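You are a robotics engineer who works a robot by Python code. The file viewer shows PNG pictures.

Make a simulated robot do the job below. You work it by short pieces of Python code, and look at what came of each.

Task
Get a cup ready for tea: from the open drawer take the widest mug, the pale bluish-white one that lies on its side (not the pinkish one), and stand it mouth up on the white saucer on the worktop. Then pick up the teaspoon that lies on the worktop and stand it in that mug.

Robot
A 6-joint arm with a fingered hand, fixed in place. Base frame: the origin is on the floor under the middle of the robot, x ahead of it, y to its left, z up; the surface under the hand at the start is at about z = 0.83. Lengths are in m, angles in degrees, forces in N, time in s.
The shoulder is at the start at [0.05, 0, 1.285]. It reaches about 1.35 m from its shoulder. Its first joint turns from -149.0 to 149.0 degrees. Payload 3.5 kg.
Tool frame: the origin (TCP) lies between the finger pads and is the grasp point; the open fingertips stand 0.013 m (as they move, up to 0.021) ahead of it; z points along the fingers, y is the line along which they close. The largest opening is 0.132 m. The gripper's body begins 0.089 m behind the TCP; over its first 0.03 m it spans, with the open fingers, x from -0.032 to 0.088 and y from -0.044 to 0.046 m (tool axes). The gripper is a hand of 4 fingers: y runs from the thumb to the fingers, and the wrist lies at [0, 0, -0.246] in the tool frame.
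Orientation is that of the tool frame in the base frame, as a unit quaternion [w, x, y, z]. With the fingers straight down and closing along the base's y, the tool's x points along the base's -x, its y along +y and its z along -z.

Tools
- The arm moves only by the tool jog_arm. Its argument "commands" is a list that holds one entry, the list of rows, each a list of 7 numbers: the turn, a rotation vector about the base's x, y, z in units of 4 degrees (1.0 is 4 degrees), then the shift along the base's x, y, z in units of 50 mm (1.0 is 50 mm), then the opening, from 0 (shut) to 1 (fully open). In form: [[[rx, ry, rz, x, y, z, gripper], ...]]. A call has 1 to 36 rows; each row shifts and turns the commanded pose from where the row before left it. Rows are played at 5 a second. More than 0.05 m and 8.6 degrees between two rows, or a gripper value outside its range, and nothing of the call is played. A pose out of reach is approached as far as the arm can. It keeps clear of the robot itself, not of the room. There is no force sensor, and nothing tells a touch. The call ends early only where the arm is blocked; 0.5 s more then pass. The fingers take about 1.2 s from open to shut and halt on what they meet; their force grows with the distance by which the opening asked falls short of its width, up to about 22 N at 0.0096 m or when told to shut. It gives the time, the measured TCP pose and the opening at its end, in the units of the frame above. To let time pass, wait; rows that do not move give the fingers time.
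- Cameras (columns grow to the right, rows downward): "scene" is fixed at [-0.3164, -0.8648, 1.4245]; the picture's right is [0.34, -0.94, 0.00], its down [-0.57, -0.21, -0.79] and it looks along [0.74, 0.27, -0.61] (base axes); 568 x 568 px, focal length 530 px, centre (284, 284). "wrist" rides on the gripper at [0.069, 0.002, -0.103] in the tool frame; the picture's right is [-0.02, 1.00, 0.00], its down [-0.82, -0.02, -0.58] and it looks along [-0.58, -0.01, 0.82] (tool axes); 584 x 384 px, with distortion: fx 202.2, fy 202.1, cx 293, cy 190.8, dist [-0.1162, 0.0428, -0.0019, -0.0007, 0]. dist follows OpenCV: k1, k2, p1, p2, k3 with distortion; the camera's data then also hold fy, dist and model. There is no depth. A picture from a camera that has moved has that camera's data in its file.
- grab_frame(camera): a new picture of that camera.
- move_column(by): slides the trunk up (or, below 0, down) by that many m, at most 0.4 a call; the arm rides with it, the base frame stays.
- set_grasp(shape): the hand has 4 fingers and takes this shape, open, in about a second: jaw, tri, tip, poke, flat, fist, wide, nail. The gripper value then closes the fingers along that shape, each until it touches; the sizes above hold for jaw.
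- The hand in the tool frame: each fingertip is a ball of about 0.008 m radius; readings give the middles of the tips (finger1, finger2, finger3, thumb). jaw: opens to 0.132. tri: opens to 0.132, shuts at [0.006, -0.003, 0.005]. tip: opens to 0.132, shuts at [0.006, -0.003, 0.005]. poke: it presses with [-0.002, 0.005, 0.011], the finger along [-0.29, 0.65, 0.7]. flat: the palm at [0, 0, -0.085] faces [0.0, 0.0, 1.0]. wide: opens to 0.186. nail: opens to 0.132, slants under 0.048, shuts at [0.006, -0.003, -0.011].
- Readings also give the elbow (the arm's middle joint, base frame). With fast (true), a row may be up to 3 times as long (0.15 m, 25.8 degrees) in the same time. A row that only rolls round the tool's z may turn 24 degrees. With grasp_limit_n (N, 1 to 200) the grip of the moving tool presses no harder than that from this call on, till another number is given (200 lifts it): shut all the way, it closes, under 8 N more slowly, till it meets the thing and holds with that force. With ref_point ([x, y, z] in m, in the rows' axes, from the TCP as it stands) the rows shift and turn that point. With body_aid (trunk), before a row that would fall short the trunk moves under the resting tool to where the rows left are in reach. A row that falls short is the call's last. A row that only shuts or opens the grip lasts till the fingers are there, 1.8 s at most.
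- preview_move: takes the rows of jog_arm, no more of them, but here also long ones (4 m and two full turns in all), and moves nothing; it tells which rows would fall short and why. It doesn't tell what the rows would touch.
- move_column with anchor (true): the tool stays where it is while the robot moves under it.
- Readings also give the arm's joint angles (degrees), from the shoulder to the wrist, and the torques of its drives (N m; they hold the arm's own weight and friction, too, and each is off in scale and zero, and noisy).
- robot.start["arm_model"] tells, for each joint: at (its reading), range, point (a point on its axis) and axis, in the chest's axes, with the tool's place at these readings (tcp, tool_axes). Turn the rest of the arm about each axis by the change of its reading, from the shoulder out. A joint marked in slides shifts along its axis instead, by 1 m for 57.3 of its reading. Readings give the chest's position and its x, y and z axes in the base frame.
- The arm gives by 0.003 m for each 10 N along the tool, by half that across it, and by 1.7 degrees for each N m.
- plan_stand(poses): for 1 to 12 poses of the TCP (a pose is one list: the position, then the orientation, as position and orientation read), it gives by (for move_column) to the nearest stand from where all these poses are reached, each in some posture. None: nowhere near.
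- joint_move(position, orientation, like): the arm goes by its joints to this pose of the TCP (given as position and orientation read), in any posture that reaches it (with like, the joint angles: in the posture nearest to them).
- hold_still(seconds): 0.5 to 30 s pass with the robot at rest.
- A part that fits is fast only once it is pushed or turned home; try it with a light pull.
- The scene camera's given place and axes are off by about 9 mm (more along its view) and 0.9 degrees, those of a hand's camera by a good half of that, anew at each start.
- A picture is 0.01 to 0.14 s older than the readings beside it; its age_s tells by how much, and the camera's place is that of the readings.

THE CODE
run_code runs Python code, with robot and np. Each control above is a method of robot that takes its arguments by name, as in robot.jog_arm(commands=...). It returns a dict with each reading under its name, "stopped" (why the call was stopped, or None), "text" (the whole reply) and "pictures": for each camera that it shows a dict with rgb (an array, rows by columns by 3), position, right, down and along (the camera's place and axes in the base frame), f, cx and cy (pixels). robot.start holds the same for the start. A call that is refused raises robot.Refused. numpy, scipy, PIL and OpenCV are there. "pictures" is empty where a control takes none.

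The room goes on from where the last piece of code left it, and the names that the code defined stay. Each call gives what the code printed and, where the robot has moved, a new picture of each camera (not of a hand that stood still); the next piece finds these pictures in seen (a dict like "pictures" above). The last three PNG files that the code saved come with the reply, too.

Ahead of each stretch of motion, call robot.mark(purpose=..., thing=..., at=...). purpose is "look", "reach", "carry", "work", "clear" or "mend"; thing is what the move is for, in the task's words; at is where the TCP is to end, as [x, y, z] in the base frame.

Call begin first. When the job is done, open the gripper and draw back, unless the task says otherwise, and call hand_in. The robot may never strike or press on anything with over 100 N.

Request:
begin()

```text
The code runs in /workdir/runs/start0.
time_s: 0.0
position: [0.3248, -0.7218, 1.0373]
orientation: [0.0, 0.0, 1.0, 0.001]
opening: 0.1319
shape: jaw
fingertips: [[0.0179, 0.0736, 0.0055], [-0.0185, 0.0741, 0.0043], [-0.0181, -0.0743, 0.0053], [0.0185, -0.0733, 0.0055]]
joint angles: [69.2, 0.0, 8.4, 8.4, 0.0, -90.0, -159.2]
joint torques: [-0.19, -0.19, 0.06, 0.15, -0.04, -0.01, 0.01]
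elbow: [0.2892, -0.6279, 1.2848]
trunk travel left (down, up): [-0.95, 0.02]
chest position: [-0.0005, -0.0001, 1.2847]
chest axes: [[1.0, 0.0002, 0.0], [-0.0002, 1.0, 0.0], [0.0, 0.0, 1.0]]
at 0 s; pictures: scene, wrist
```

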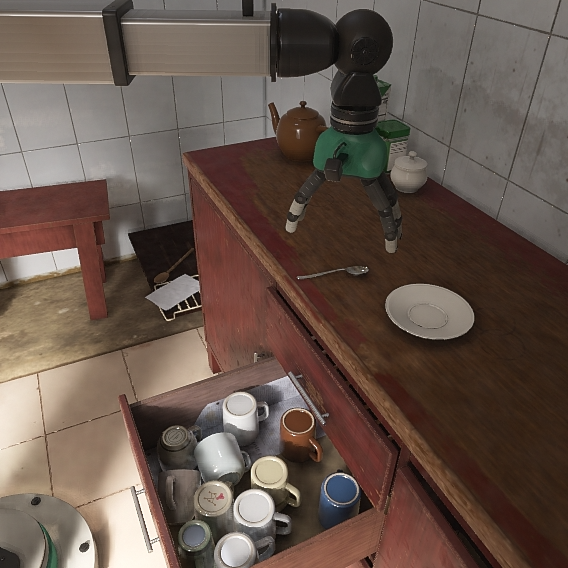

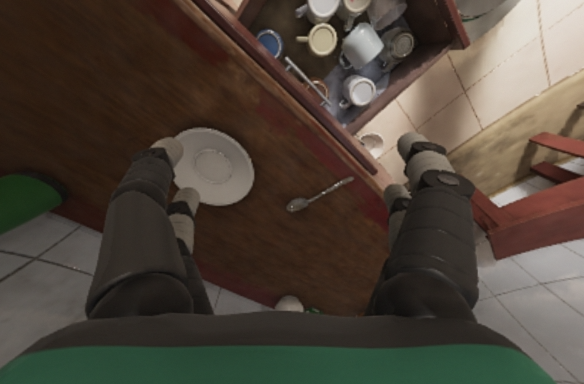

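```python
import cv2, json
from PIL import Image
s=robot.start
print({k:v for k,v in s.items() if k!='pictures'})
for c,p in s['pictures'].items():
    print(c,{k:v for k,v in p.items() if k!='rgb'})
def up(img,box,k,name):
    x0,y0,x1,y1=box
    im=Image.fromarray(np.asarray(img).astype(np.uint8)).crop(box).resize(((x1-x0)*k,(y1-y0)*k),Image.LANCZOS)
    im.save(name)
up(s['pictures']['scene']['rgb'],(110,340,400,568),4,'a.png')
up(s['pictures']['wrist']['rgb'],(230,0,480,160),4,'b.png')
up(s['pictures']['scene']['rgb'],(270,220,500,360),4,'c.png')
```

```text
{'stopped': None, 'text': 'time_s: 0.0\nposition: [0.3248, -0.7218, 1.0373]\norientation: [0.0, 0.0, 1.0, 0.001]\nopening: 0.1319\nshape: jaw\nfingertips: [[0.0179, 0.0736, 0.0055], [-0.0185, 0.0741, 0.0043], [-0.0181, -0.0743, 0.0053], [0.0185, -0.0733, 0.0055]]\njoint angles: [69.2, 0.0, 8.4, 8.4, 0.0, -90.0, -159.2]\njoint torques: [-0.19, -0.19, 0.06, 0.15, -0.04, -0.01, 0.01]\nelbow: [0.2892, -0.6279, 1.2848]\ntrunk travel left (down, up): [-0.95, 0.02]\nchest position: [-0.0005, -0.0001, 1.2847]\nchest axes: [[1.0, 0.0002, 0.0], [-0.0002, 1.0, 0.0], [0.0, 0.0, 1.0]]', 'time_s': 0.0, 'position': [0.3248, -0.7218, 1.0373], 'orientation': [0.0, 0.0, 1.0, 0.001], 'opening': 0.1319, 'shape': 'jaw', 'fingertips': [[0.0179, 0.0736, 0.0055], [-0.0185, 0.0741, 0.0043], [-0.0181, -0.0743, 0.0053], [0.0185, -0.0733, 0.0055]], 'joint angles': [69.2, 0.0, 8.4, 8.4, 0.0, -90.0, -159.2], 'joint torques': [-0.19, -0.19, 0.06, 0.15, -0.04, -0.01, 0.01], 'elbow': [0.2892, -0.6279, 1.2848], 'trunk travel left (down, up)': [-0.95, 0.02], 'chest position': [-0.0005, -0.0001, 1.2847], 'chest axes': [[1.0, 0.0002, 0.0], [-0.0002, 1.0, 0.0], [0.0, 0.0, 1.0]], 'arm_model': {'at': [69.18, 0.0, 8.38, 8.38, -0.01, -90.0, -159.19], 'range':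 [[-147.0, 147.0], [0.0, 0.0], [0.0, 18.0], [0.0, 18.0], [-164.0, 164.0], [-115.0, 115.0], [-172.0, 172.0]], 'point': [[0.05, 0.0, -0.11], [0.05, 0.0, 0.0], [0.23, -0.4733, 0.0], [0.2891, -0.6287, 0.0], [0.2891, -0.6287, 0.0], [0.3246, -0.7222, 0.0], [0.3246, -0.7222, -0.065]], 'axis': [[0.0, 0.0, -1.0], [0.0, 0.0, 0.0], [0.3554, -0.9347, 0.0], [0.3554, -0.9347, 0.0], [0.3554, -0.9347, 0.0], [-0.9347, -0.3554, 0.0001], [-0.0001, 0.0, -1.0]], 'slides': [False, False, True, True, False, False, False], 'tcp': [0.3246, -0.7222, -0.2464], 'tool_axes': [[-1.0, -0.0002, 0.0001], [-0.0002, 1.0, 0.0], [-0.0001, 0.0, -1.0]]}}
scene {'position': array([-0.3164, -0.8648,  1.4245]), 'right': array([ 0.3442, -0.9389,  0.    ]), 'down': array([-0.5723, -0.2098, -0.7927]), 'along': array([ 0.7443,  0.2729, -0.6096]), 'f': 529.9, 'cx': 284.0, 'cy': 284.0, 'age_s': 0.036}
wrist {'position': array([ 0.2561, -0.7228,  1.1411]), 'right': array([2.440e-02, 9.997e-01, 2.000e-04]), 'down': array([ 0.8158, -0.02  ,  0.5779]), 'along': array([ 0.5777, -0.014 , -0.8161]), 'f': 202.2, 'cx': 293.0, 'cy': 190.8, 'fy': 202.1, 'dist': array([-0.1162,  0.0428, -0.0019, -0.0007,  0.    ]), 'model': 'radial', 'age_s': 0.045}
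at 0 s; pictures: a.png, b.png, c.png
```

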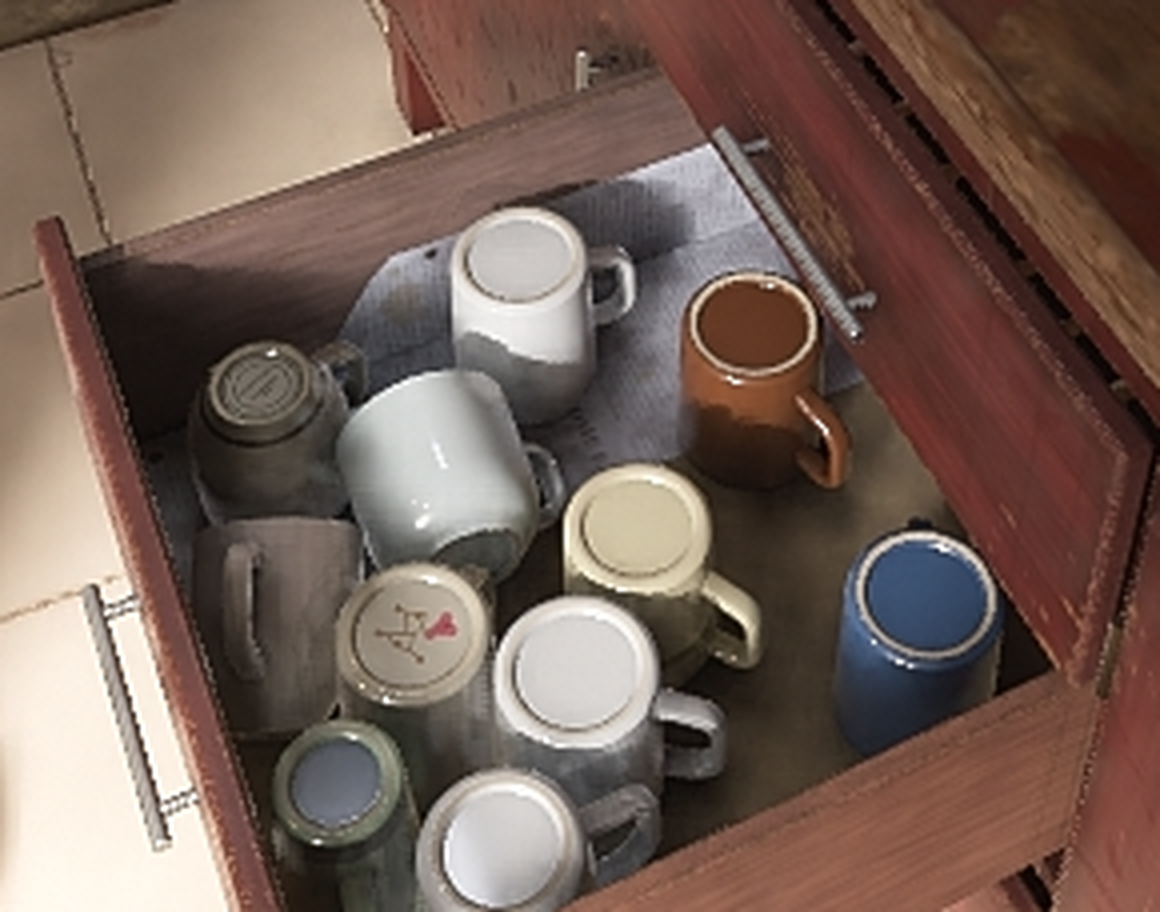

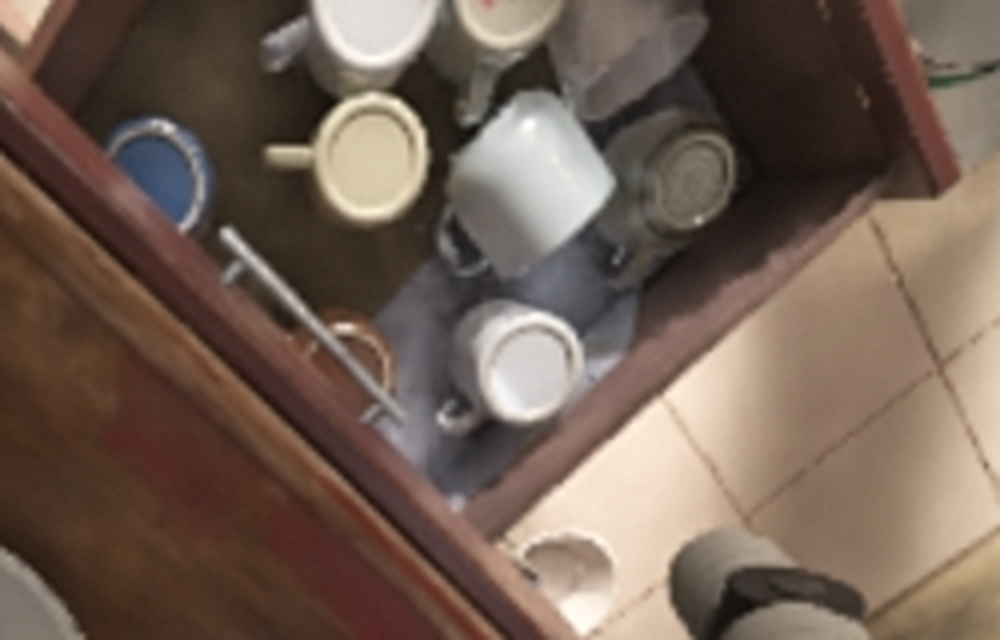

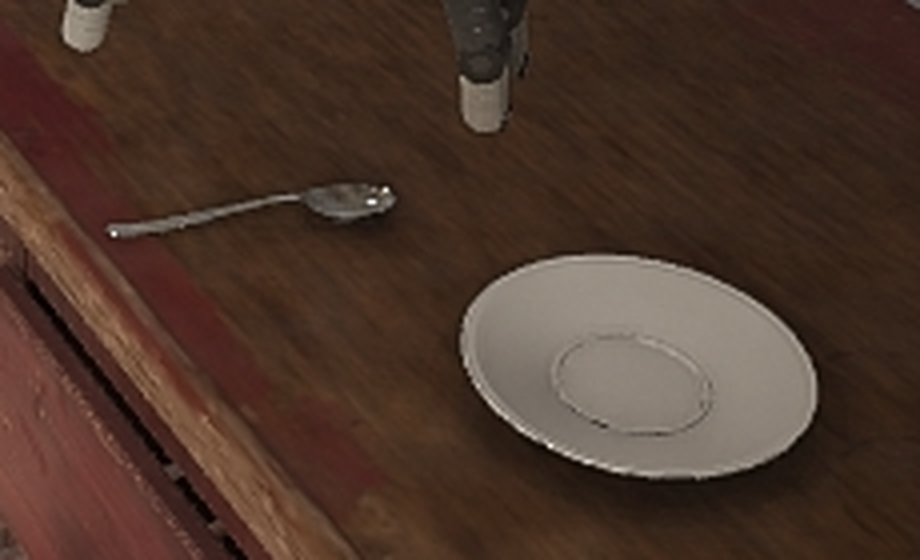

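```python
from scipy.spatial.transform import Rotation as Rot
def ray(p,u,v):
    if 'dist' in p and p['dist'] is not None:
        K=np.array([[p['f'],0,p['cx']],[0,p.get('fy',p['f']),p['cy']],[0,0,1]])
        x,y=cv2.undistortPointsIter(np.array([[[u,v]]],float),K,np.array(p['dist'],float),None,None,(3,100,1e-9))[0,0]
    else:
        x=(u-p['cx'])/p['f'];y=(v-p['cy'])/p['f']
    d=np.array(p['right'])*x+np.array(p['down'])*y+np.array(p['along'])
    return np.array(p['position'],float),d/np.linalg.norm(d)
def proj(p,X):
    X=np.atleast_2d(X)-np.array(p['position'])
    x=X@p['right']/(X@p['along']);y=X@p['down']/(X@p['along'])
    if 'dist' in p and p['dist'] is not None:
        k1,k2,p1,p2,k3=p['dist'];r2=x*x+y*y;f=1+k1*r2+k2*r2**2+k3*r2**3
        x,y=x*f+2*p1*x*y+p2*(r2+2*x*x),y*f+p1*(r2+2*y*y)+2*p2*x*y
    return np.c_[p['cx']+p['f']*x,p['cy']+p.get('fy',p['f'])*y]
def tri(*obs):
    A=np.zeros((3,3));b=np.zeros(3);rs=[]
    for p,u,v in obs:
        o,d=ray(p,u,v);M=np.eye(3)-np.outer(d,d);A+=M;b+=M@o;rs.append((o,M))
    X=np.linalg.solve(A,b)
    return X.round(4),[round(np.linalg.norm(M@(X-o)),4) for o,M in rs]
def onz(p,u,v,z):
    o,d=ray(p,u,v);return (o+d*(z-o[2])/d[2]).round(4)
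S0=s['pictures']['scene'];W0=s['pictures']['wrist']
def sa(x,y): return (S0,110+x/4-.5,340+y/4-.5)
def wb(x,y): return (W0,230+x/4-.5,y/4-.5)
def sc(x,y): return (S0,270+x/4-.5,220+y/4-.5)
for n,a,b in [('white far',(520,257),(530,370)),('yellow',(638,523),(372,157)),('grey',(262,385),(692,177)),('blue',(925,592),(152,178)),('brown',(755,322),(345,365)),('handle1',(720,133),(402,415)),('handle2',(857,335),(228,235)),('front corner',(48,220),(950,185))]:
    print(n,tri(sa(*a),wb(*b)))
up(W0['rgb'],(150,110,380,230),5,'b.png')
```

```text
white far (array([ 0.3519, -0.5227,  0.5244]), [np.float64(0.0049), np.float64(0.0049)])
yellow (array([ 0.2228, -0.6422,  0.5276]), [np.float64(0.0053), np.float64(0.0053)])
grey (array([ 0.234 , -0.4308,  0.5191]), [np.float64(0.0047), np.float64(0.0047)])
blue (array([ 0.2309, -0.7807,  0.5365]), [np.float64(0.0054), np.float64(0.0054)])
brown (array([ 0.3453, -0.6579,  0.5387]), [np.float64(0.0043), np.float64(0.0043)])
handle1 (array([ 0.3539, -0.636 ,  0.6619]), [np.float64(0.0054), np.float64(0.0054)])
handle2 (array([ 0.2624, -0.7318,  0.6624]), [np.float64(0.0044), np.float64(0.0044)])
front corner (array([ 0.2426, -0.3104,  0.5884]), [np.float64(0.0029), np.float64(0.0029)])
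at 0 s; pictures: b.png
```

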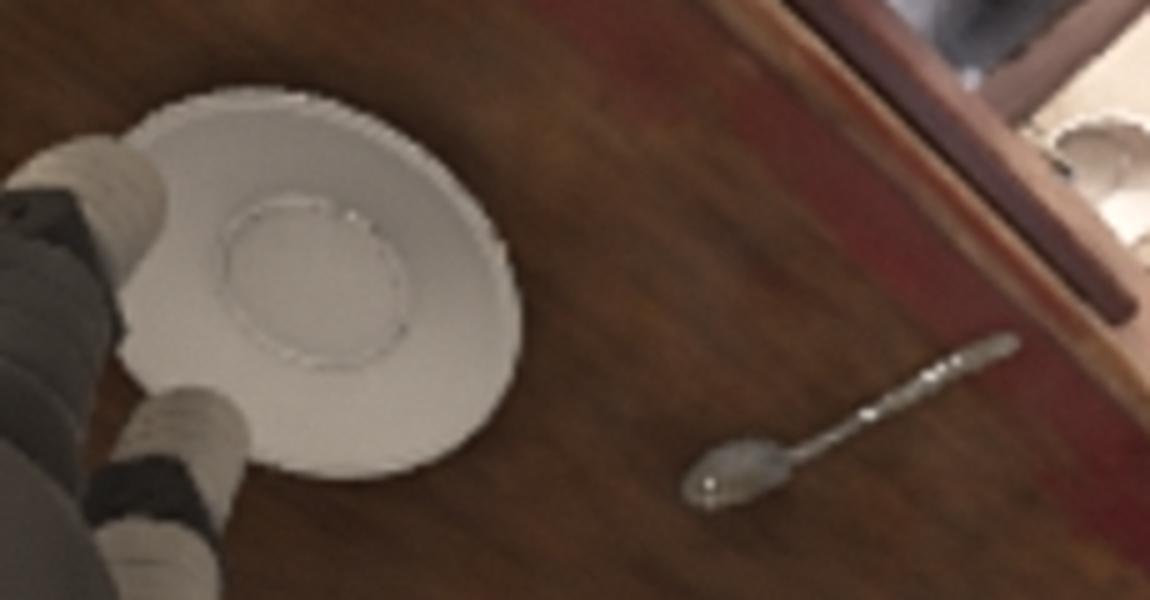

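```python
def wb2(x,y): return (W0,150+x/5-.5,110+y/5-.5)
for n,a,b in [('saucer c',(632,385),(315,283)),('spoon end',(110,232),(1018,342)),('spoon tip',(396,198),(685,495)),('spoon neck',(303,198),(790,458))]:
    print(n,tri(sc(*a),wb2(*b)))
up(S0['rgb'],(170,410,290,510),9,'a.png')
up(W0['rgb'],(320,0,420,100),9,'b.png')
```

```text
saucer c (array([ 0.4146, -0.863 ,  0.8316]), [np.float64(0.0054), np.float64(0.0054)])
spoon end (array([ 0.4642, -0.6079,  0.8078]), [np.float64(0.0024), np.float64(0.0024)])
spoon tip (array([ 0.5166, -0.7377,  0.8286]), [np.float64(0.0055), np.float64(0.0055)])
spoon neck (array([ 0.5021, -0.6956,  0.8263]), [np.float64(0.005), np.float64(0.005)])
at 0 s; pictures: a.png, b.png
```

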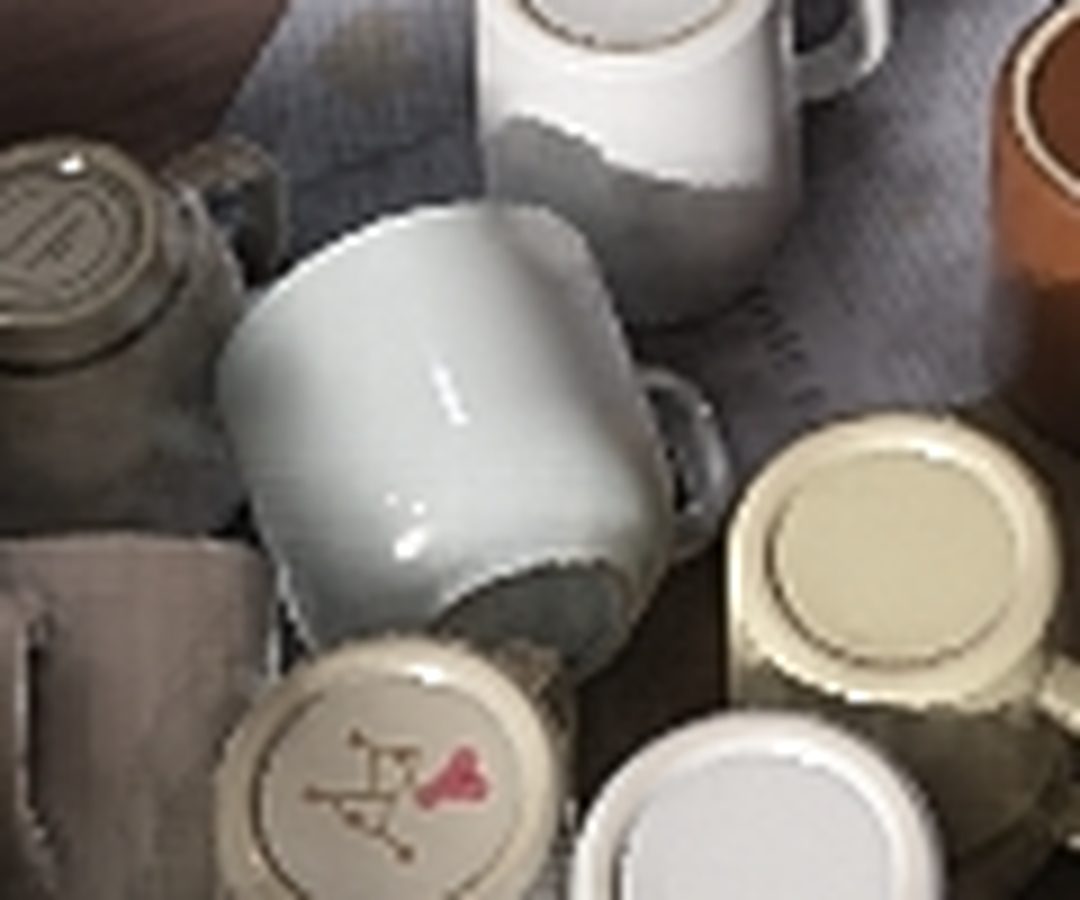

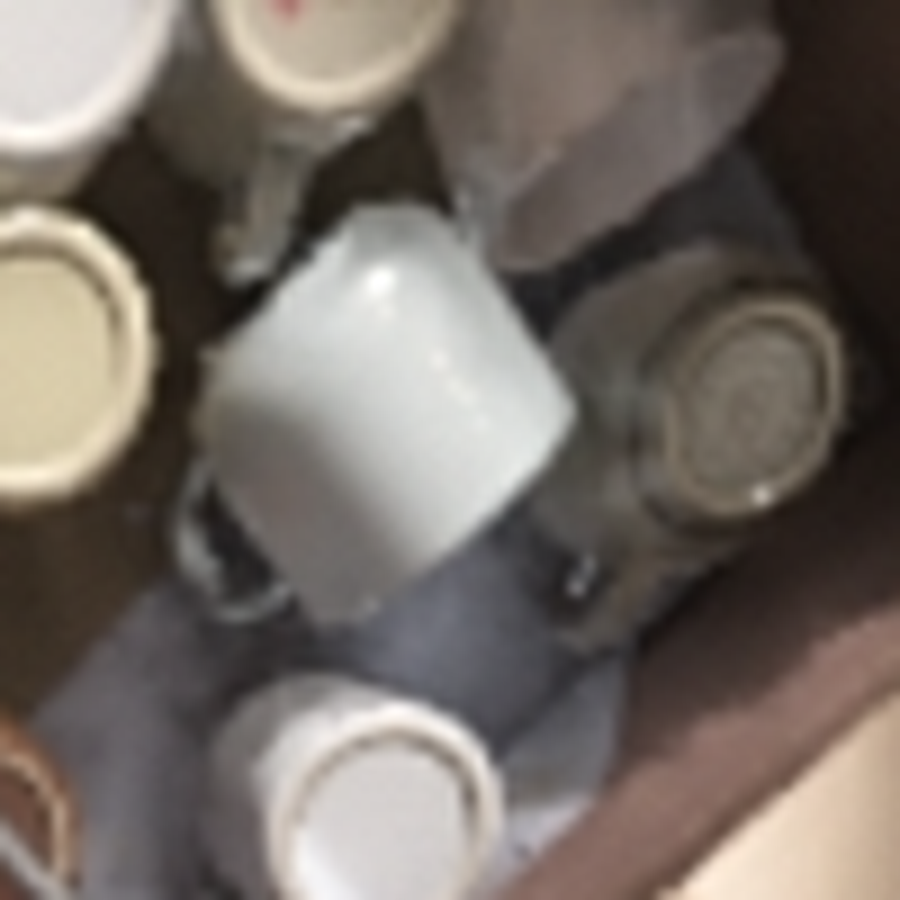

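```python
r=robot.preview_move(commands=[[[0,0,0,-1.6,4,0,1],[0,0,0,0,0,-2,1],[0,0,0,0,0,-6,1]]])
print(r['text'])
# silhouettes
def sa2(x,y): return np.array([170+x/9-.5,410+y/9-.5])
def wa2(x,y): return np.array([320+x/9-.5,y/9-.5])
print(tri((S0,*sa2(440,440)),(W0,*wa2(385,410))))
for nm,(u,v) in dict(teapot=(303,155),sugar=(408,186),box=(392,165)).items(): print(nm,onz(S0,u,v,0.83))
up(S0['rgb'],(260,0,430,270),4,'a.png')
up(W0['rgb'],(60,100,500,384),2,'b.png')
print(robot.grab_frame(camera='scene')['text'])
```

```text
would fall short: row 2, 3 (row 2: the arm can't take that pose from this posture; short by 0.102 m and 0.0 degrees; the last pose is in reach with the trunk moved by -0.4 m; with body_aid the robot looks for a place from which the rows are in reach)
fingertips at the last pose, as now bent (base frame): [[0.227, -0.448, 0.633], [0.263, -0.448, 0.633], [0.263, -0.596, 0.633], [0.227, -0.596, 0.633]]
(array([ 0.2359, -0.5265,  0.4875]), [np.float64(0.006), np.float64(0.006)])
teapot [ 0.9621 -0.4505  0.83  ]
sugar [ 0.8786 -0.7467  0.83  ]
box [ 0.9825 -0.6876  0.83  ]
taken
at 0 s; pictures: scene, wrist, a.png, b.png
```

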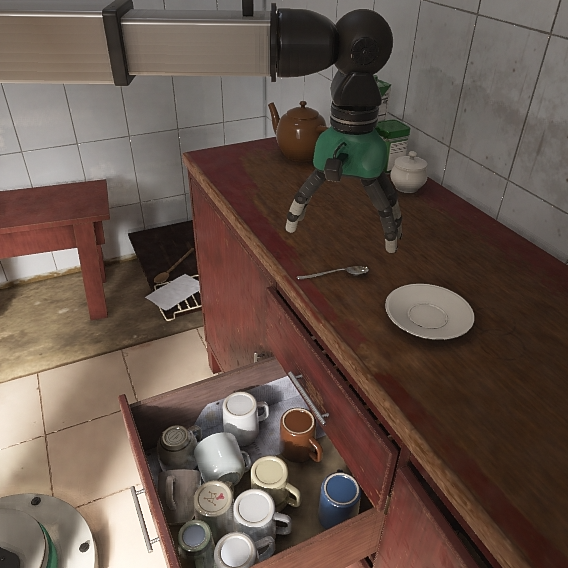

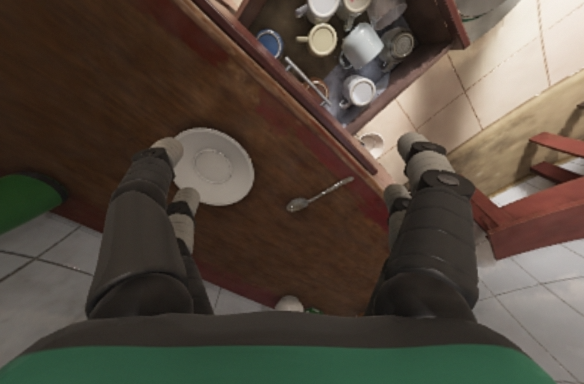

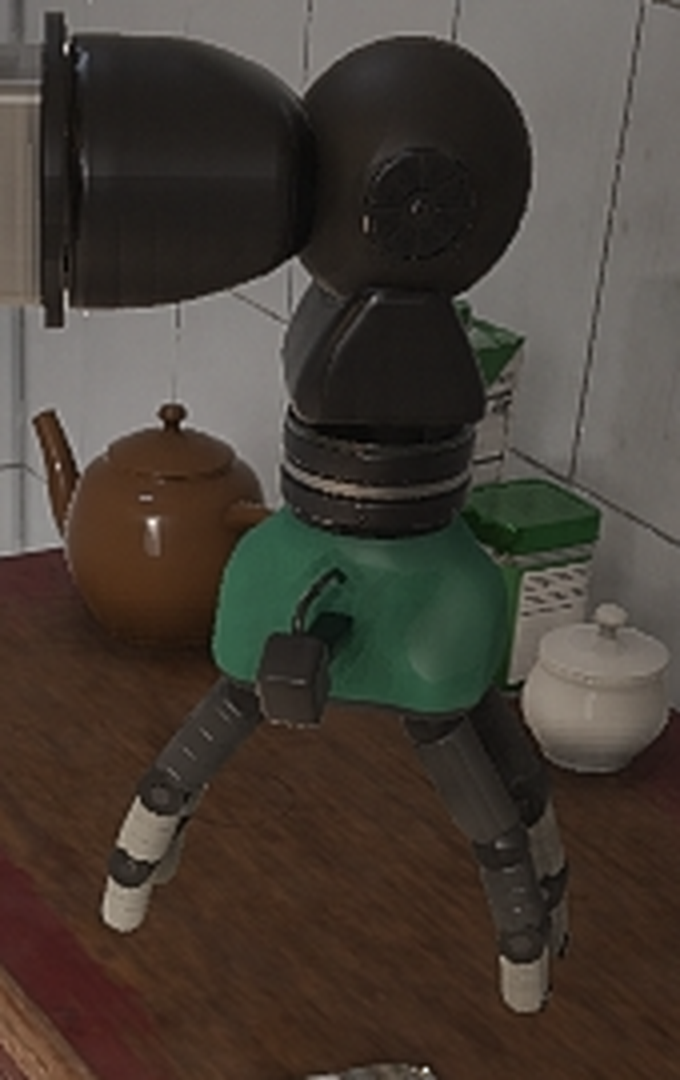

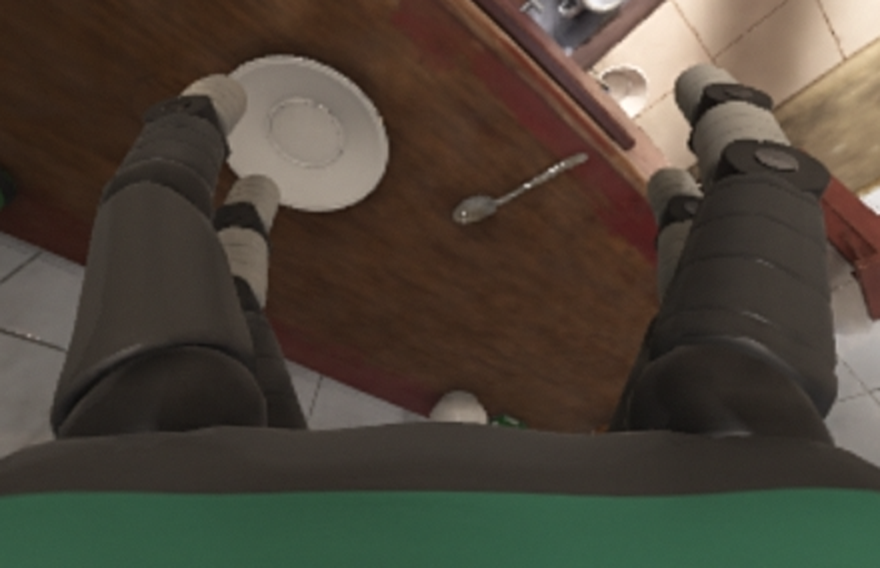

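```python
for dz in [-0.005,-0.01,-0.02,-0.03,-0.05,-0.08,0.01]:
    r=robot.preview_move(commands=[[[0,0,0,0,0,dz/0.05,1]]]);print(dz,r['text'])
def q2R(q): return Rot.from_quat([q[1],q[2],q[3],q[0]]).as_matrix()
def R2q(R): 
    q=Rot.from_matrix(R).as_quat();return [q[3],q[0],q[1],q[2]]
tips0=np.array(s['position'])+np.array(s['fingertips'])@q2R(s['orientation']).T
print(proj(S0,tips0),proj(W0,tips0),proj(S0,np.array(s['position'])+[0,0,.246]))
def over(p,box,k,name,pts=[],lines=[],rgb=None):
    x0,y0,x1,y1=box
    im=np.array(Image.fromarray(np.asarray(p['rgb'] if rgb is None else rgb).astype(np.uint8)).crop(box).resize(((x1-x0)*k,(y1-y0)*k),Image.BICUBIC))
    for X in pts:
        for u,v in proj(p,X):
            cv2.circle(im,(int((u+.5-x0)*k),int((v+.5-y0)*k)),2,(255,0,0),-1)
    cols=[(0,255,0),(255,0,0),(0,200,255),(255,255,0),(255,0,255)]
    for i,L in enumerate(lines):
        uv=(proj(p,L)+.5-[x0,y0])*k
        cv2.polylines(im,[np.round(uv).astype(np.int32)],False,cols[i%5],1,cv2.LINE_AA)
    Image.fromarray(im).save(name)
def circ(c,n,r,N=60):
    n=np.array(n,float);n/=np.linalg.norm(n);a=np.cross(n,[0.3,0.5,0.81]);a/=np.linalg.norm(a);b=np.cross(n,a)
    t=np.linspace(0,2*np.pi,N);return np.array(c)+r*(np.outer(np.cos(t),a)+np.outer(np.sin(t),b))
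over(S0,(270,170,420,270),7,'a.png',lines=[circ(t,t-S0['position'],.008) for t in tips0])
over(W0,(130,110,470,240),4,'b.png',lines=[circ(t,t-W0['position'],.008) for t in tips0])
```

```text
-0.005 would fall short: row 1 (row 1: the arm can't take that pose from this posture; short by 0.005 m and 0.0 degrees; no clear posture reaches the last pose from here; with body_aid the robot looks for a place from which the rows are in reach)
fingertips at the last pose, as now bent (base frame): [[0.307, -0.648, 1.028], [0.343, -0.648, 1.028], [0.343, -0.796, 1.028], [0.307, -0.796, 1.028]]
-0.01 would fall short: row 1 (row 1: the arm can't take that pose from this posture; short by 0.01 m and 0.0 degrees; no clear posture reaches the last pose from here; with body_aid the robot looks for a place from which the rows are in reach)
fingertips at the last pose, as now bent (base frame): [[0.307, -0.648, 1.023], [0.343, -0.648, 1.023], [0.343, -0.796, 1.023], [0.307, -0.796, 1.023]]
-0.02 would fall short: row 1 (row 1: the arm can't take that pose from this posture; short by 0.02 m and 0.0 degrees; no clear posture reaches the last pose from here; with body_aid the robot looks for a place from which the rows are in reach)
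fingertips at the last pose, as now bent (base frame): [[0.307, -0.648, 1.013], [0.343, -0.648, 1.013], [0.343, -0.796, 1.013], [0.307, -0.796, 1.013]]
-0.03 would fall short: row 1 (row 1: the arm can't take that pose from this posture; short by 0.029 m and 0.0 degrees; no clear posture reaches the last pose from here; with body_aid the robot looks for a place from which the rows are in reach)
fingertips at the last pose, as now bent (base frame): [[0.307, -0.648, 1.003], [0.343, -0.648, 1.003], [0.343, -0.796, 1.003], [0.307, -0.796, 1.003]]
-0.05 would fall short: row 1 (row 1: the arm can't take that pose from this posture; short by 0.049 m and 0.0 degrees; the last pose is in reach with the trunk moved by -0.05 m; with body_aid the robot looks for a place from which the rows are in reach)
fingertips at the last pose, as now bent (base frame): [[0.307, -0.648, 0.983], [0.343, -0.648, 0.983], [0.343, -0.796, 0.983], [0.307, -0.796, 0.983]]
-0.08 would fall short: row 1 (row 1: the arm can't take that pose from this posture; short by 0.079 m and 0.0 degrees; no clear posture reaches the last pose from here; with body_aid the robot looks for a place from which the rows are in reach)
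fingertips at the last pose, as now bent (base frame): [[0.307, -0.648, 0.953], [0.343, -0.648, 0.953], [0.343, -0.796, 0.953], [0.307, -0.796, 0.953]]
0.01 would fall short: row 1 (row 1: the arm can't take that pose from this posture; short by 0.01 m and 0.0 degrees; no clear posture reaches the last pose from here; with body_aid the robot looks for a place from which the rows are in reach)
fingertips at the last pose, as now bent (base frame): [[0.307, -0.648, 1.043], [0.343, -0.648, 1.043], [0.343, -0.796, 1.043], [0.307, -0.796, 1.043]]
[[291.76005695 220.75767758]
 [299.60187532 208.17850603]
 [398.93390866 227.04884522]
 [393.27232452 240.26574891]] [[417.74127325 152.56467789]
 [402.71216853 200.98161168]
 [193.18016756 203.51109813]
 [176.97637439 156.64356167]] [[360.04221413  33.25036445]]
at 0 s; pictures: scene, wrist, a.png, b.png
```

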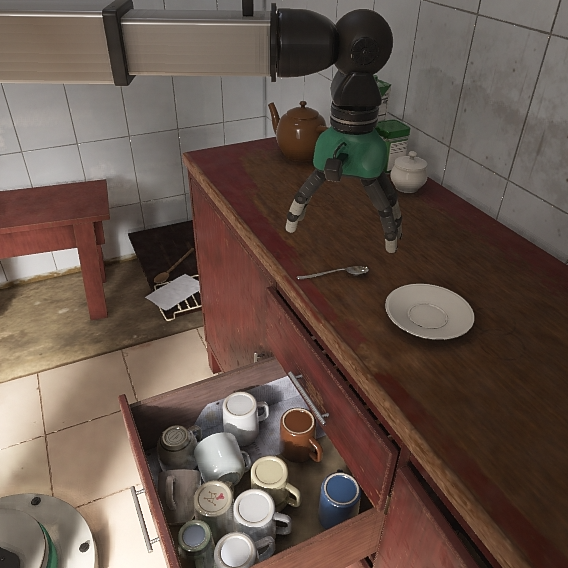

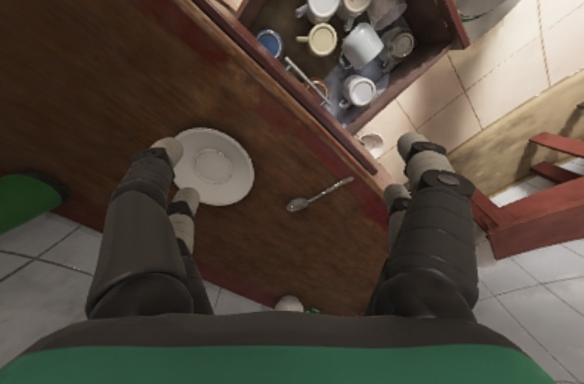

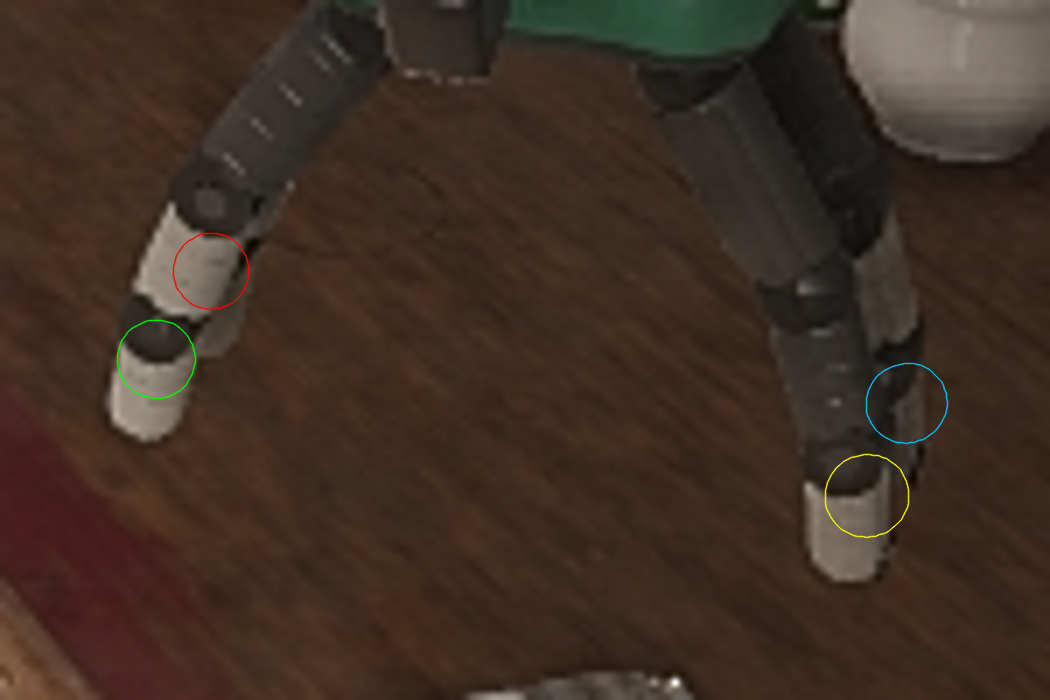

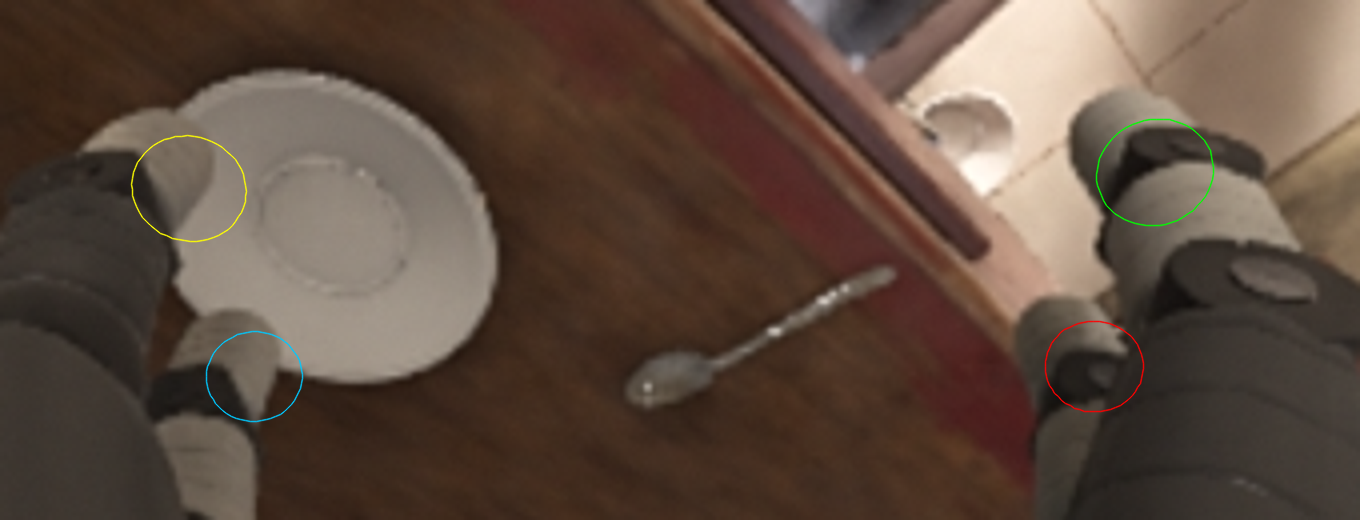

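```python
from scipy.optimize import least_squares
def adj(p,d):
    # d: rot(3, camera axes), trans(3, camera axes)
    C=np.c_[p['right'],p['down'],p['along']]
    u_,_,vt=np.linalg.svd(C);C=u_@vt
    C2=C@Rot.from_rotvec(d[:3]).as_matrix()
    q=dict(p);q['position']=np.array(p['position'])+C@d[3:6];q['right'],q['down'],q['along']=C2.T
    return q
RAW={'S0':S0,'W0':W0}
def avg(cam,n=6):
    ps=[robot.grab_frame(camera=cam)['pictures'][cam] for i in range(n)]
    p=dict(ps[-1]);p['rgb']=np.mean([q['rgb'] for q in ps],0).round().astype(np.uint8);return p
RAW['S0']=avg('scene');RAW['W0']=avg('wrist')
known=[] # (view,X,uv,sig)
pw=proj(W0,tips0)
for i,sh in enumerate([(-26,-29),(-29,-25),(-22,-22),(-32,-27)]): known.append(('W0',tips0[i],pw[i]+np.array(sh)/4,1.0))
for i,(x,y) in [(0,(146,403)),(3,(847,541)),(1,(203,320))]: known.append(('S0',tips0[i],np.array([270+x/7-.5,170+y/7-.5]),0.7))
pts={}
for n,a,b in [('white far',(520,257),(530,370)),('yellow',(638,523),(372,157)),('grey',(262,385),(692,177)),('blue',(925,592),(152,178)),('handle1',(720,133),(402,415)),('handle2',(857,335),(228,235))]:
    pts[n]=[('S0',sa(*a)[1:]),('W0',wb(*b)[1:])]
for n,a,b in [('saucer c',(632,385),(315,283)),('spoon tip',(396,198),(685,495)),('spoon neck',(303,198),(790,458)),('spoon end',(110,232),(1018,342))]:
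    pts[n]=[('S0',sc(*a)[1:]),('W0',wb2(*b)[1:])]
def BA(verbose=True):
    global dS,dW,V,P3
    names=list(pts)
    X0=[tri(*[(RAW[v],*uv) for v,uv in pts[n]])[0] for n in names]
    def views(x): return {k:adj(p,x[:6] if k[0]=='S' else x[6:12]) for k,p in RAW.items()}
    def f(x):
        V=views(x);r=[x[:3]/np.radians(.6),x[3:6]/[.005,.005,.008],x[6:9]/np.radians(.35),x[9:12]/.0035]
        for v,X,uv,sg in known: r.append((proj(V[v],X)[0]-uv)/sg)
        for i,n in enumerate(names):
            for v,uv in pts[n]: r.append((proj(V[v],x[12+3*i:15+3*i])[0]-uv)/0.7)
        return np.concatenate(r)
    o=least_squares(f,np.r_[np.zeros(12),np.ravel(X0)],loss='soft_l1',x_scale=0.01)
    x=o.x;dS=x[:6];dW=x[6:12];V=views(x);P3={n:x[12+3*i:15+3*i] for i,n in enumerate(names)}
    if verbose:
        print('dS',np.degrees(dS[:3]).round(2),dS[3:].round(4),'dW',np.degrees(dW[:3]).round(2),dW[3:].round(4))
        for v,X,uv,sg in known: print(v,(proj(V[v],X)[0]-uv).round(1),end=' ')
        print()
        for n in names: print(n,P3[n].round(4),[(v,(proj(V[v],P3[n])[0]-uv).round(1).tolist()) for v,uv in pts[n]])
BA()
up(RAW['S0']['rgb'],(170,410,290,510),9,'a.png')
up(RAW['W0']['rgb'],(320,0,420,100),9,'b.png')
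up(RAW['S0']['rgb'],(285,250,385,295),12,'c.png')
```

```text
dS [ 0.47  0.23 -0.28] [-0.0007 -0.002  -0.0066] dW [-0.11  0.45  0.14] [0.0034 0.004  0.0002]
W0 [-0.6  0.1] W0 [1.1 0. ] W0 [-1.  -0.2] W0 [0.7 0.1] S0 [0. 0.] S0 [0.2 0.2] S0 [-0.3 -0.6] 
white far [ 0.3549 -0.5226  0.5387] [('S0', [0.1, 0.0]), ('W0', [0.1, 0.0])]
yellow [ 0.2287 -0.6399  0.5352] [('S0', [0.1, 0.0]), ('W0', [0.1, -0.0])]
grey [ 0.2387 -0.4306  0.5309] [('S0', [0.2, 0.1]), ('W0', [0.3, 0.1])]
blue [ 0.2376 -0.7783  0.5409] [('S0', [-0.2, 0.0]), ('W0', [-0.2, 0.1])]
handle1 [ 0.3573 -0.6345  0.6731] [('S0', [0.4, 0.1]), ('W0', [0.5, -0.0])]
handle2 [ 0.2681 -0.7295  0.6686] [('S0', [-0.2, -0.0]), ('W0', [-0.2, 0.1])]
saucer c [ 0.4228 -0.8618  0.834 ] [('S0', [-0.1, 0.1]), ('W0', [-0.1, 0.1])]
spoon tip [ 0.5196 -0.7356  0.8374] [('S0', [0.1, -0.0]), ('W0', [0.1, -0.0])]
spoon neck [ 0.4998 -0.6944  0.8403] [('S0', [0.1, -0.0]), ('W0', [0.1, -0.0])]
spoon end [ 0.4579 -0.6103  0.8273] [('S0', [-0.3, -0.1]), ('W0', [-0.3, -0.0])]
at 0 s; pictures: a.png, b.png, c.png
```

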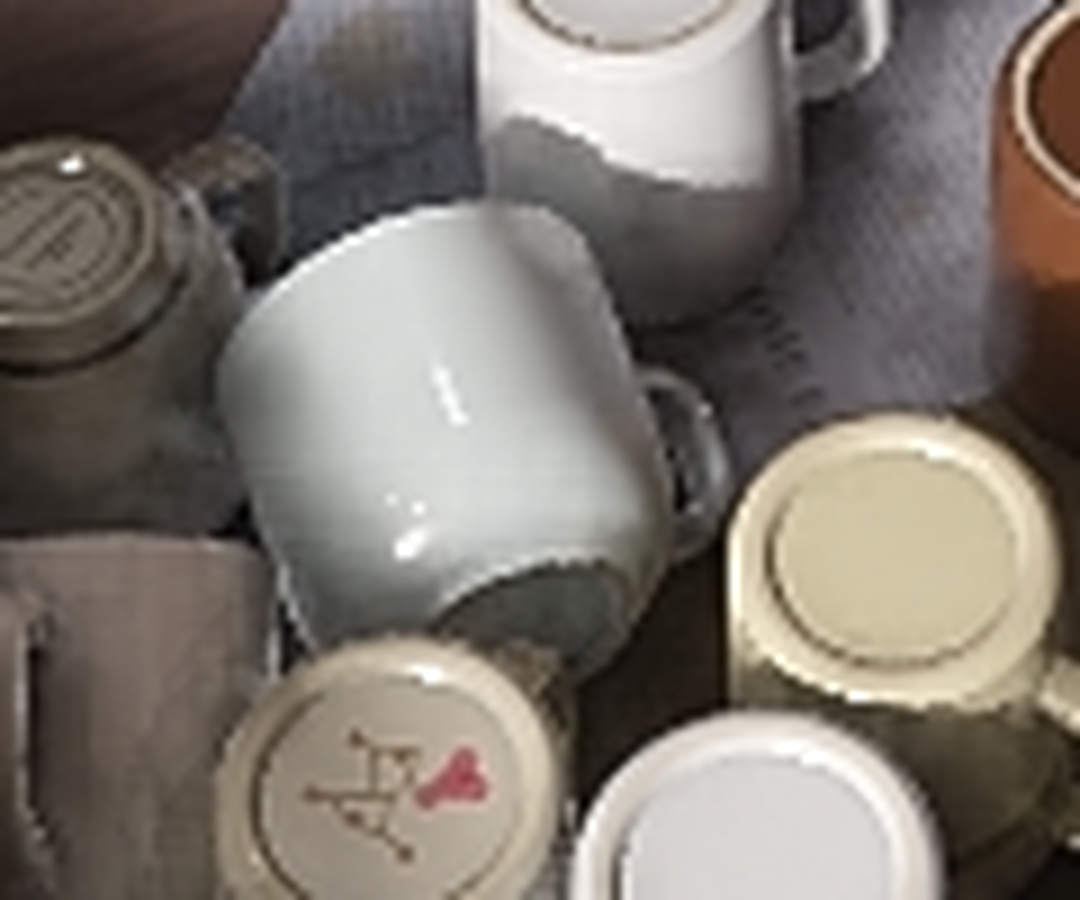

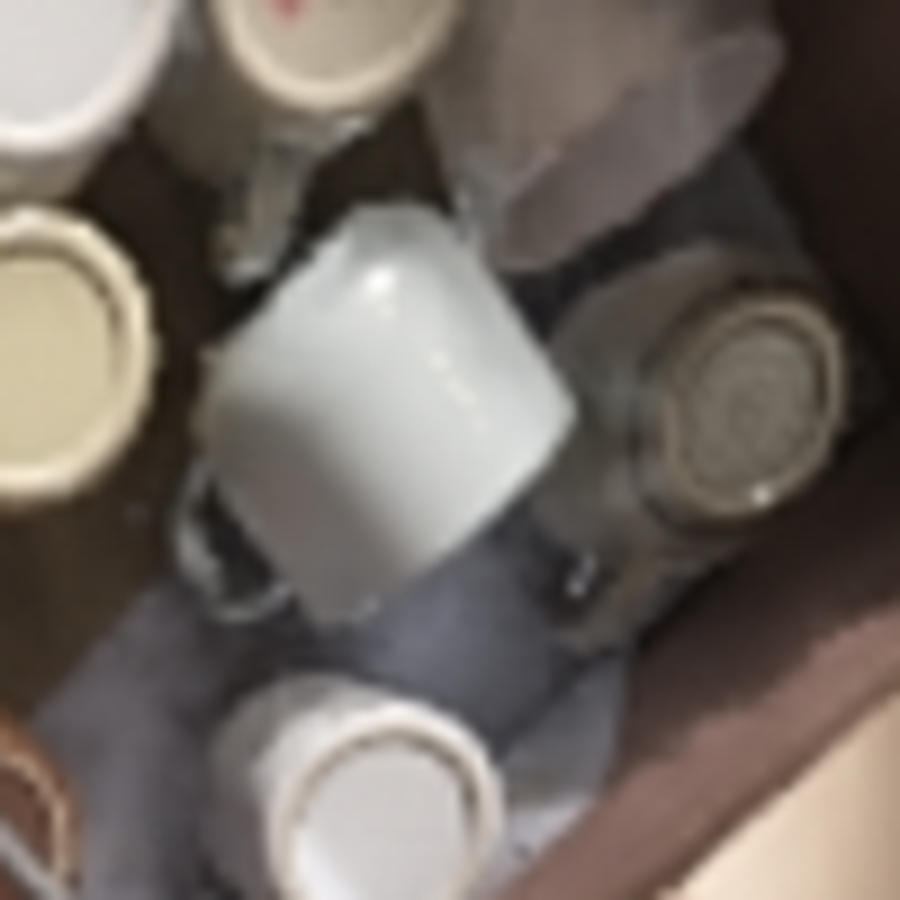

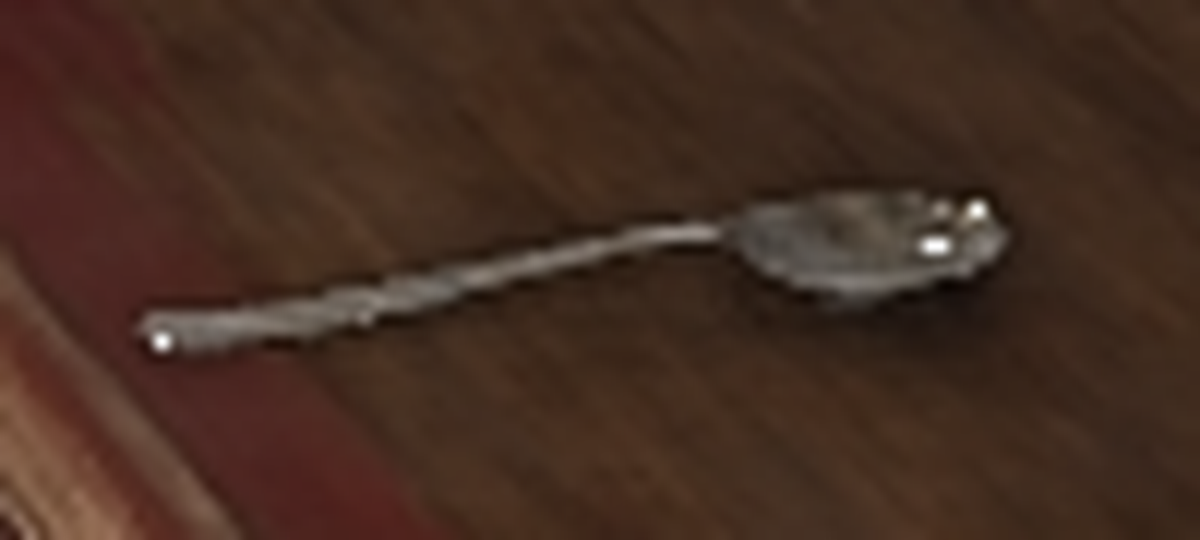

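```python
from scipy.spatial import ConvexHull
def axis(az,el): return np.array([np.cos(az)*np.cos(el),np.sin(az)*np.cos(el),np.sin(el)])
def mug_rings(x):
    c=x[:3];m=axis(x[3],x[4]);Rm,Rb,L,rf,hf=x[5:10]   # c = mouth centre
    rings=[(0,Rm)]
    for t in np.linspace(0,np.pi/2,7): rings.append((L-hf+hf*np.sin(t),rf+(Rb-rf)*np.cos(t)))
    return [circ(c-m*d,m,r,90) for d,r in rings]
def hull_d(p,x,uv):
    h=ConvexHull(proj(p,np.vstack(mug_rings(x))))
    return (uv@h.equations[:,:2].T+h.equations[:,2]).max(1)
def hull3(p,x):
    X=np.vstack(mug_rings(x));h=ConvexHull(proj(p,X));return X[np.r_[h.vertices,h.vertices[0]]]
def poly_d(P,uv):
    a=P[:-1];b=P[1:];d=b-a
    t=np.clip(((uv[:,None]-a)*d).sum(2)/((d*d).sum(1)+1e-12),0,1)
    return np.linalg.norm(a+t[...,None]*d-uv[:,None],axis=2).min(1)
sil={'S0':np.array([sa2(*q) for q in [(217,375),(240,308),(300,262),(370,222),(450,203),(530,203),(580,235),(615,320),(645,405),(670,490),(668,560),(630,635),(585,680),(232,450),(262,540),(295,610)]]),
'W0':np.array([wa2(*q) for q in [(575,408),(530,335),(485,265),(440,212),(400,202),(355,208),(290,270),(215,355),(197,420),(230,490),(280,565),(320,618),(370,608),(450,550),(520,485)]])}
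foot={'S0':np.array([sa2(*q) for q in [(437,622),(480,588),(540,565),(595,562),(625,585),(622,625)]])}
def fitmug(x0):
    def f(x):
        r=[hull_d(V[k],x,uv)/.5 for k,uv in sil.items()]
        for k,uv in foot.items(): r.append(poly_d(proj(V[k],mug_rings(x)[-1]),uv)/.7)
        r.append([x[4]/.03,(x[5]-x[6])/.003,(x[9]-.015)/.01])
        return np.concatenate(r)
    o=least_squares(f,x0,x_scale=[.01]*3+[.1,.1]+[.01]*5,diff_step=1e-4,loss='soft_l1');print(o.fun.round(1));return o.x
mug=fitmug(np.array([.275,-.5,.49,.6,0.001,.048,.047,.09,.03,.015]))
print(mug.round(4),np.degrees(mug[3:5]))
over(V['S0'],(170,410,290,510),7,'a.png',lines=[hull3(V['S0'],mug),mug_rings(mug)[-1]])
over(V['W0'],(320,0,420,100),7,'b.png',lines=[hull3(V['W0'],mug),mug_rings(mug)[-1]])
```

```text
[-0.3  1.9  0.3  0.6 -0.1  0.4  0.   0.2 -0.1 -0.2 -0.2  0.1  1.   0.
  1.  -0.2 -0.8 -0.4  0.1  0.  -1.4  0.4 -0.3 -0.5  0.5 -0.1  0.  -0.7
 -0.6 -0.5 -0.5  0.2  0.   0.   0.2  0.2  0.1  1.1  0.6  1.6]
[ 0.2694 -0.5011  0.489   0.7575  0.033   0.0458  0.0439  0.083   0.0253
  0.0308] [43.39959678  1.88858652]
at 0 s; pictures: a.png, b.png
```

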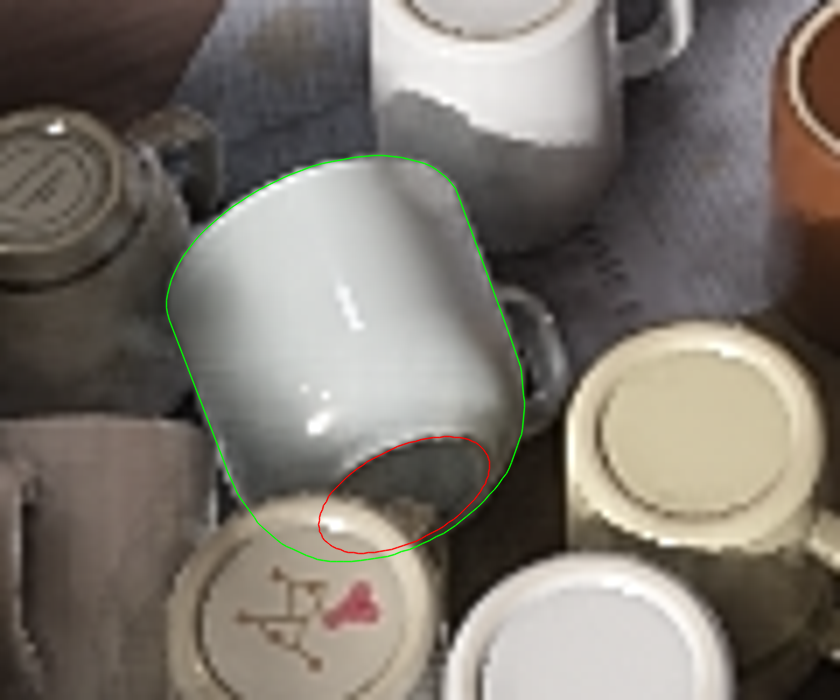

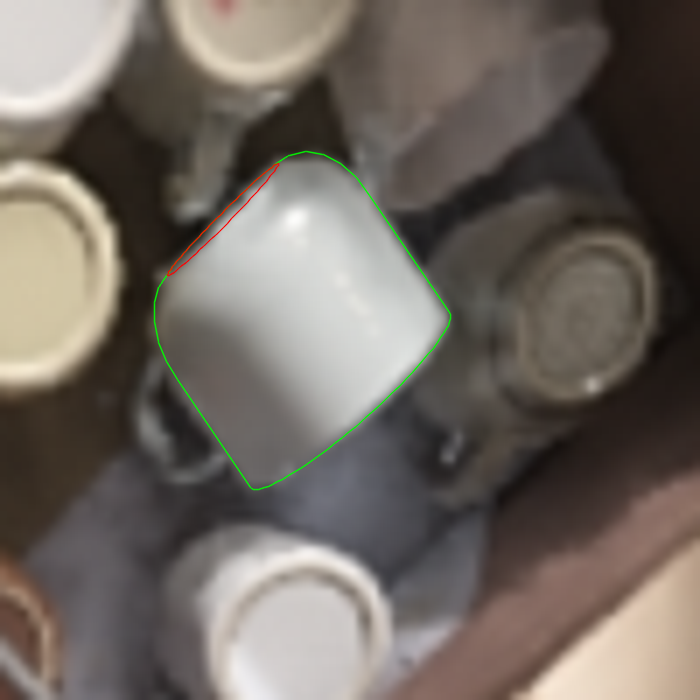

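```python
from scipy.spatial.transform import Slerp
last=s
def pose(r=None):
    r=r or last
    return np.array(r['position'],float),q2R(r['orientation'])
def Rtool(az,tilt):
    # tool x toward azimuth az (deg); tilt>0: fingers point toward az (x goes up); tilt<0: wrist leans toward az
    a=np.radians(az);t=np.radians(tilt);h=np.array([np.cos(a),np.sin(a),0]);z=np.array([0,0,1.])
    X=h*np.cos(t)+z*np.sin(t);Z=h*np.sin(t)-z*np.cos(t)
    return np.c_[X,np.cross(Z,X),Z]
LW=0.2464
def rows_from(poses,p0,R0):
    rows=[]
    for p,R,g in poses:
        rv=Rot.from_matrix(R@R0.T).as_rotvec(degrees=True)
        rows.append([*map(float,rv/4),*map(float,(p-p0)/.05),float(g)]);p0,R0=p,R
    return rows
def ease(n):
    t=np.arange(1,n+1)/n
    return 0.35*t+0.65*(1-np.cos(np.pi*t))/2
def show(r):
    global last
    last=r;print(r['text'])
def chk(rows):
    a=np.array(rows);print(len(a),'rows; max turn',(np.linalg.norm(a[:,:3],axis=1)*4).max().round(2),'max step',(np.linalg.norm(a[:,3:6],axis=1)*.05).max().round(4))
p0,R0=pose();wz=p0[2]+LW
m=axis(mug[3],0);G=mug[:3]-m*0.034
P=[]
for t in ease(24):
    R=Rtool(180+(43-180)*t,-15*t)
    xy=p0[:2]+(G[:2]-p0[:2])*t
    P.append((np.r_[xy,wz+LW*R[2,2]],R,1-0.15*t))
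rows=rows_from(P,p0,R0);chk(rows)
pv=robot.preview_move(commands=[rows]);print(pv['text'])
if 'would fall short' not in pv['text'] or 'none' in pv['text'].split('\n')[0].lower():
    robot.mark(purpose='reach',thing='the pale bluish-white mug',at=[float(v) for v in G])
    show(robot.jog_arm(commands=[rows]))
```

```text
24 rows; max turn 7.86 max step 0.0121
every row is in reach
fingertips at the last pose, as now bent (base frame): [[0.307, -0.568, 1.037], [0.281, -0.592, 1.046], [0.18, -0.484, 1.047], [0.206, -0.46, 1.037]]
time_s: 5.2
position: [0.2428, -0.5248, 1.0466]
orientation: [0.047, 0.922, 0.364, -0.124]
opening: 0.1133
shape: jaw
fingertips: [[0.0178, 0.0627, 0.005], [-0.0174, 0.0642, 0.0046], [-0.018, -0.0635, 0.006], [0.0187, -0.0641, 0.0048]]
joint angles: [63.4, 0.0, 1.7, 1.7, -14.6, -86.0, -15.9]
joint torques: [-0.32, -0.17, 0.04, 0.15, -0.28, -0.02, -0.03]
elbow: [0.248, -0.3905, 1.2824]
joints allow a turn about the tool's z of: [180.0, -150.0]
trunk travel left (down, up): [-0.95, 0.02]
chest position: [-0.0006, 0.0, 1.2844]
chest axes: [[1.0, 0.0, 0.0], [0.0, 1.0, -0.0001], [0.0, 0.0001, 1.0]]
at 5 s; pictures: scene, wrist
```

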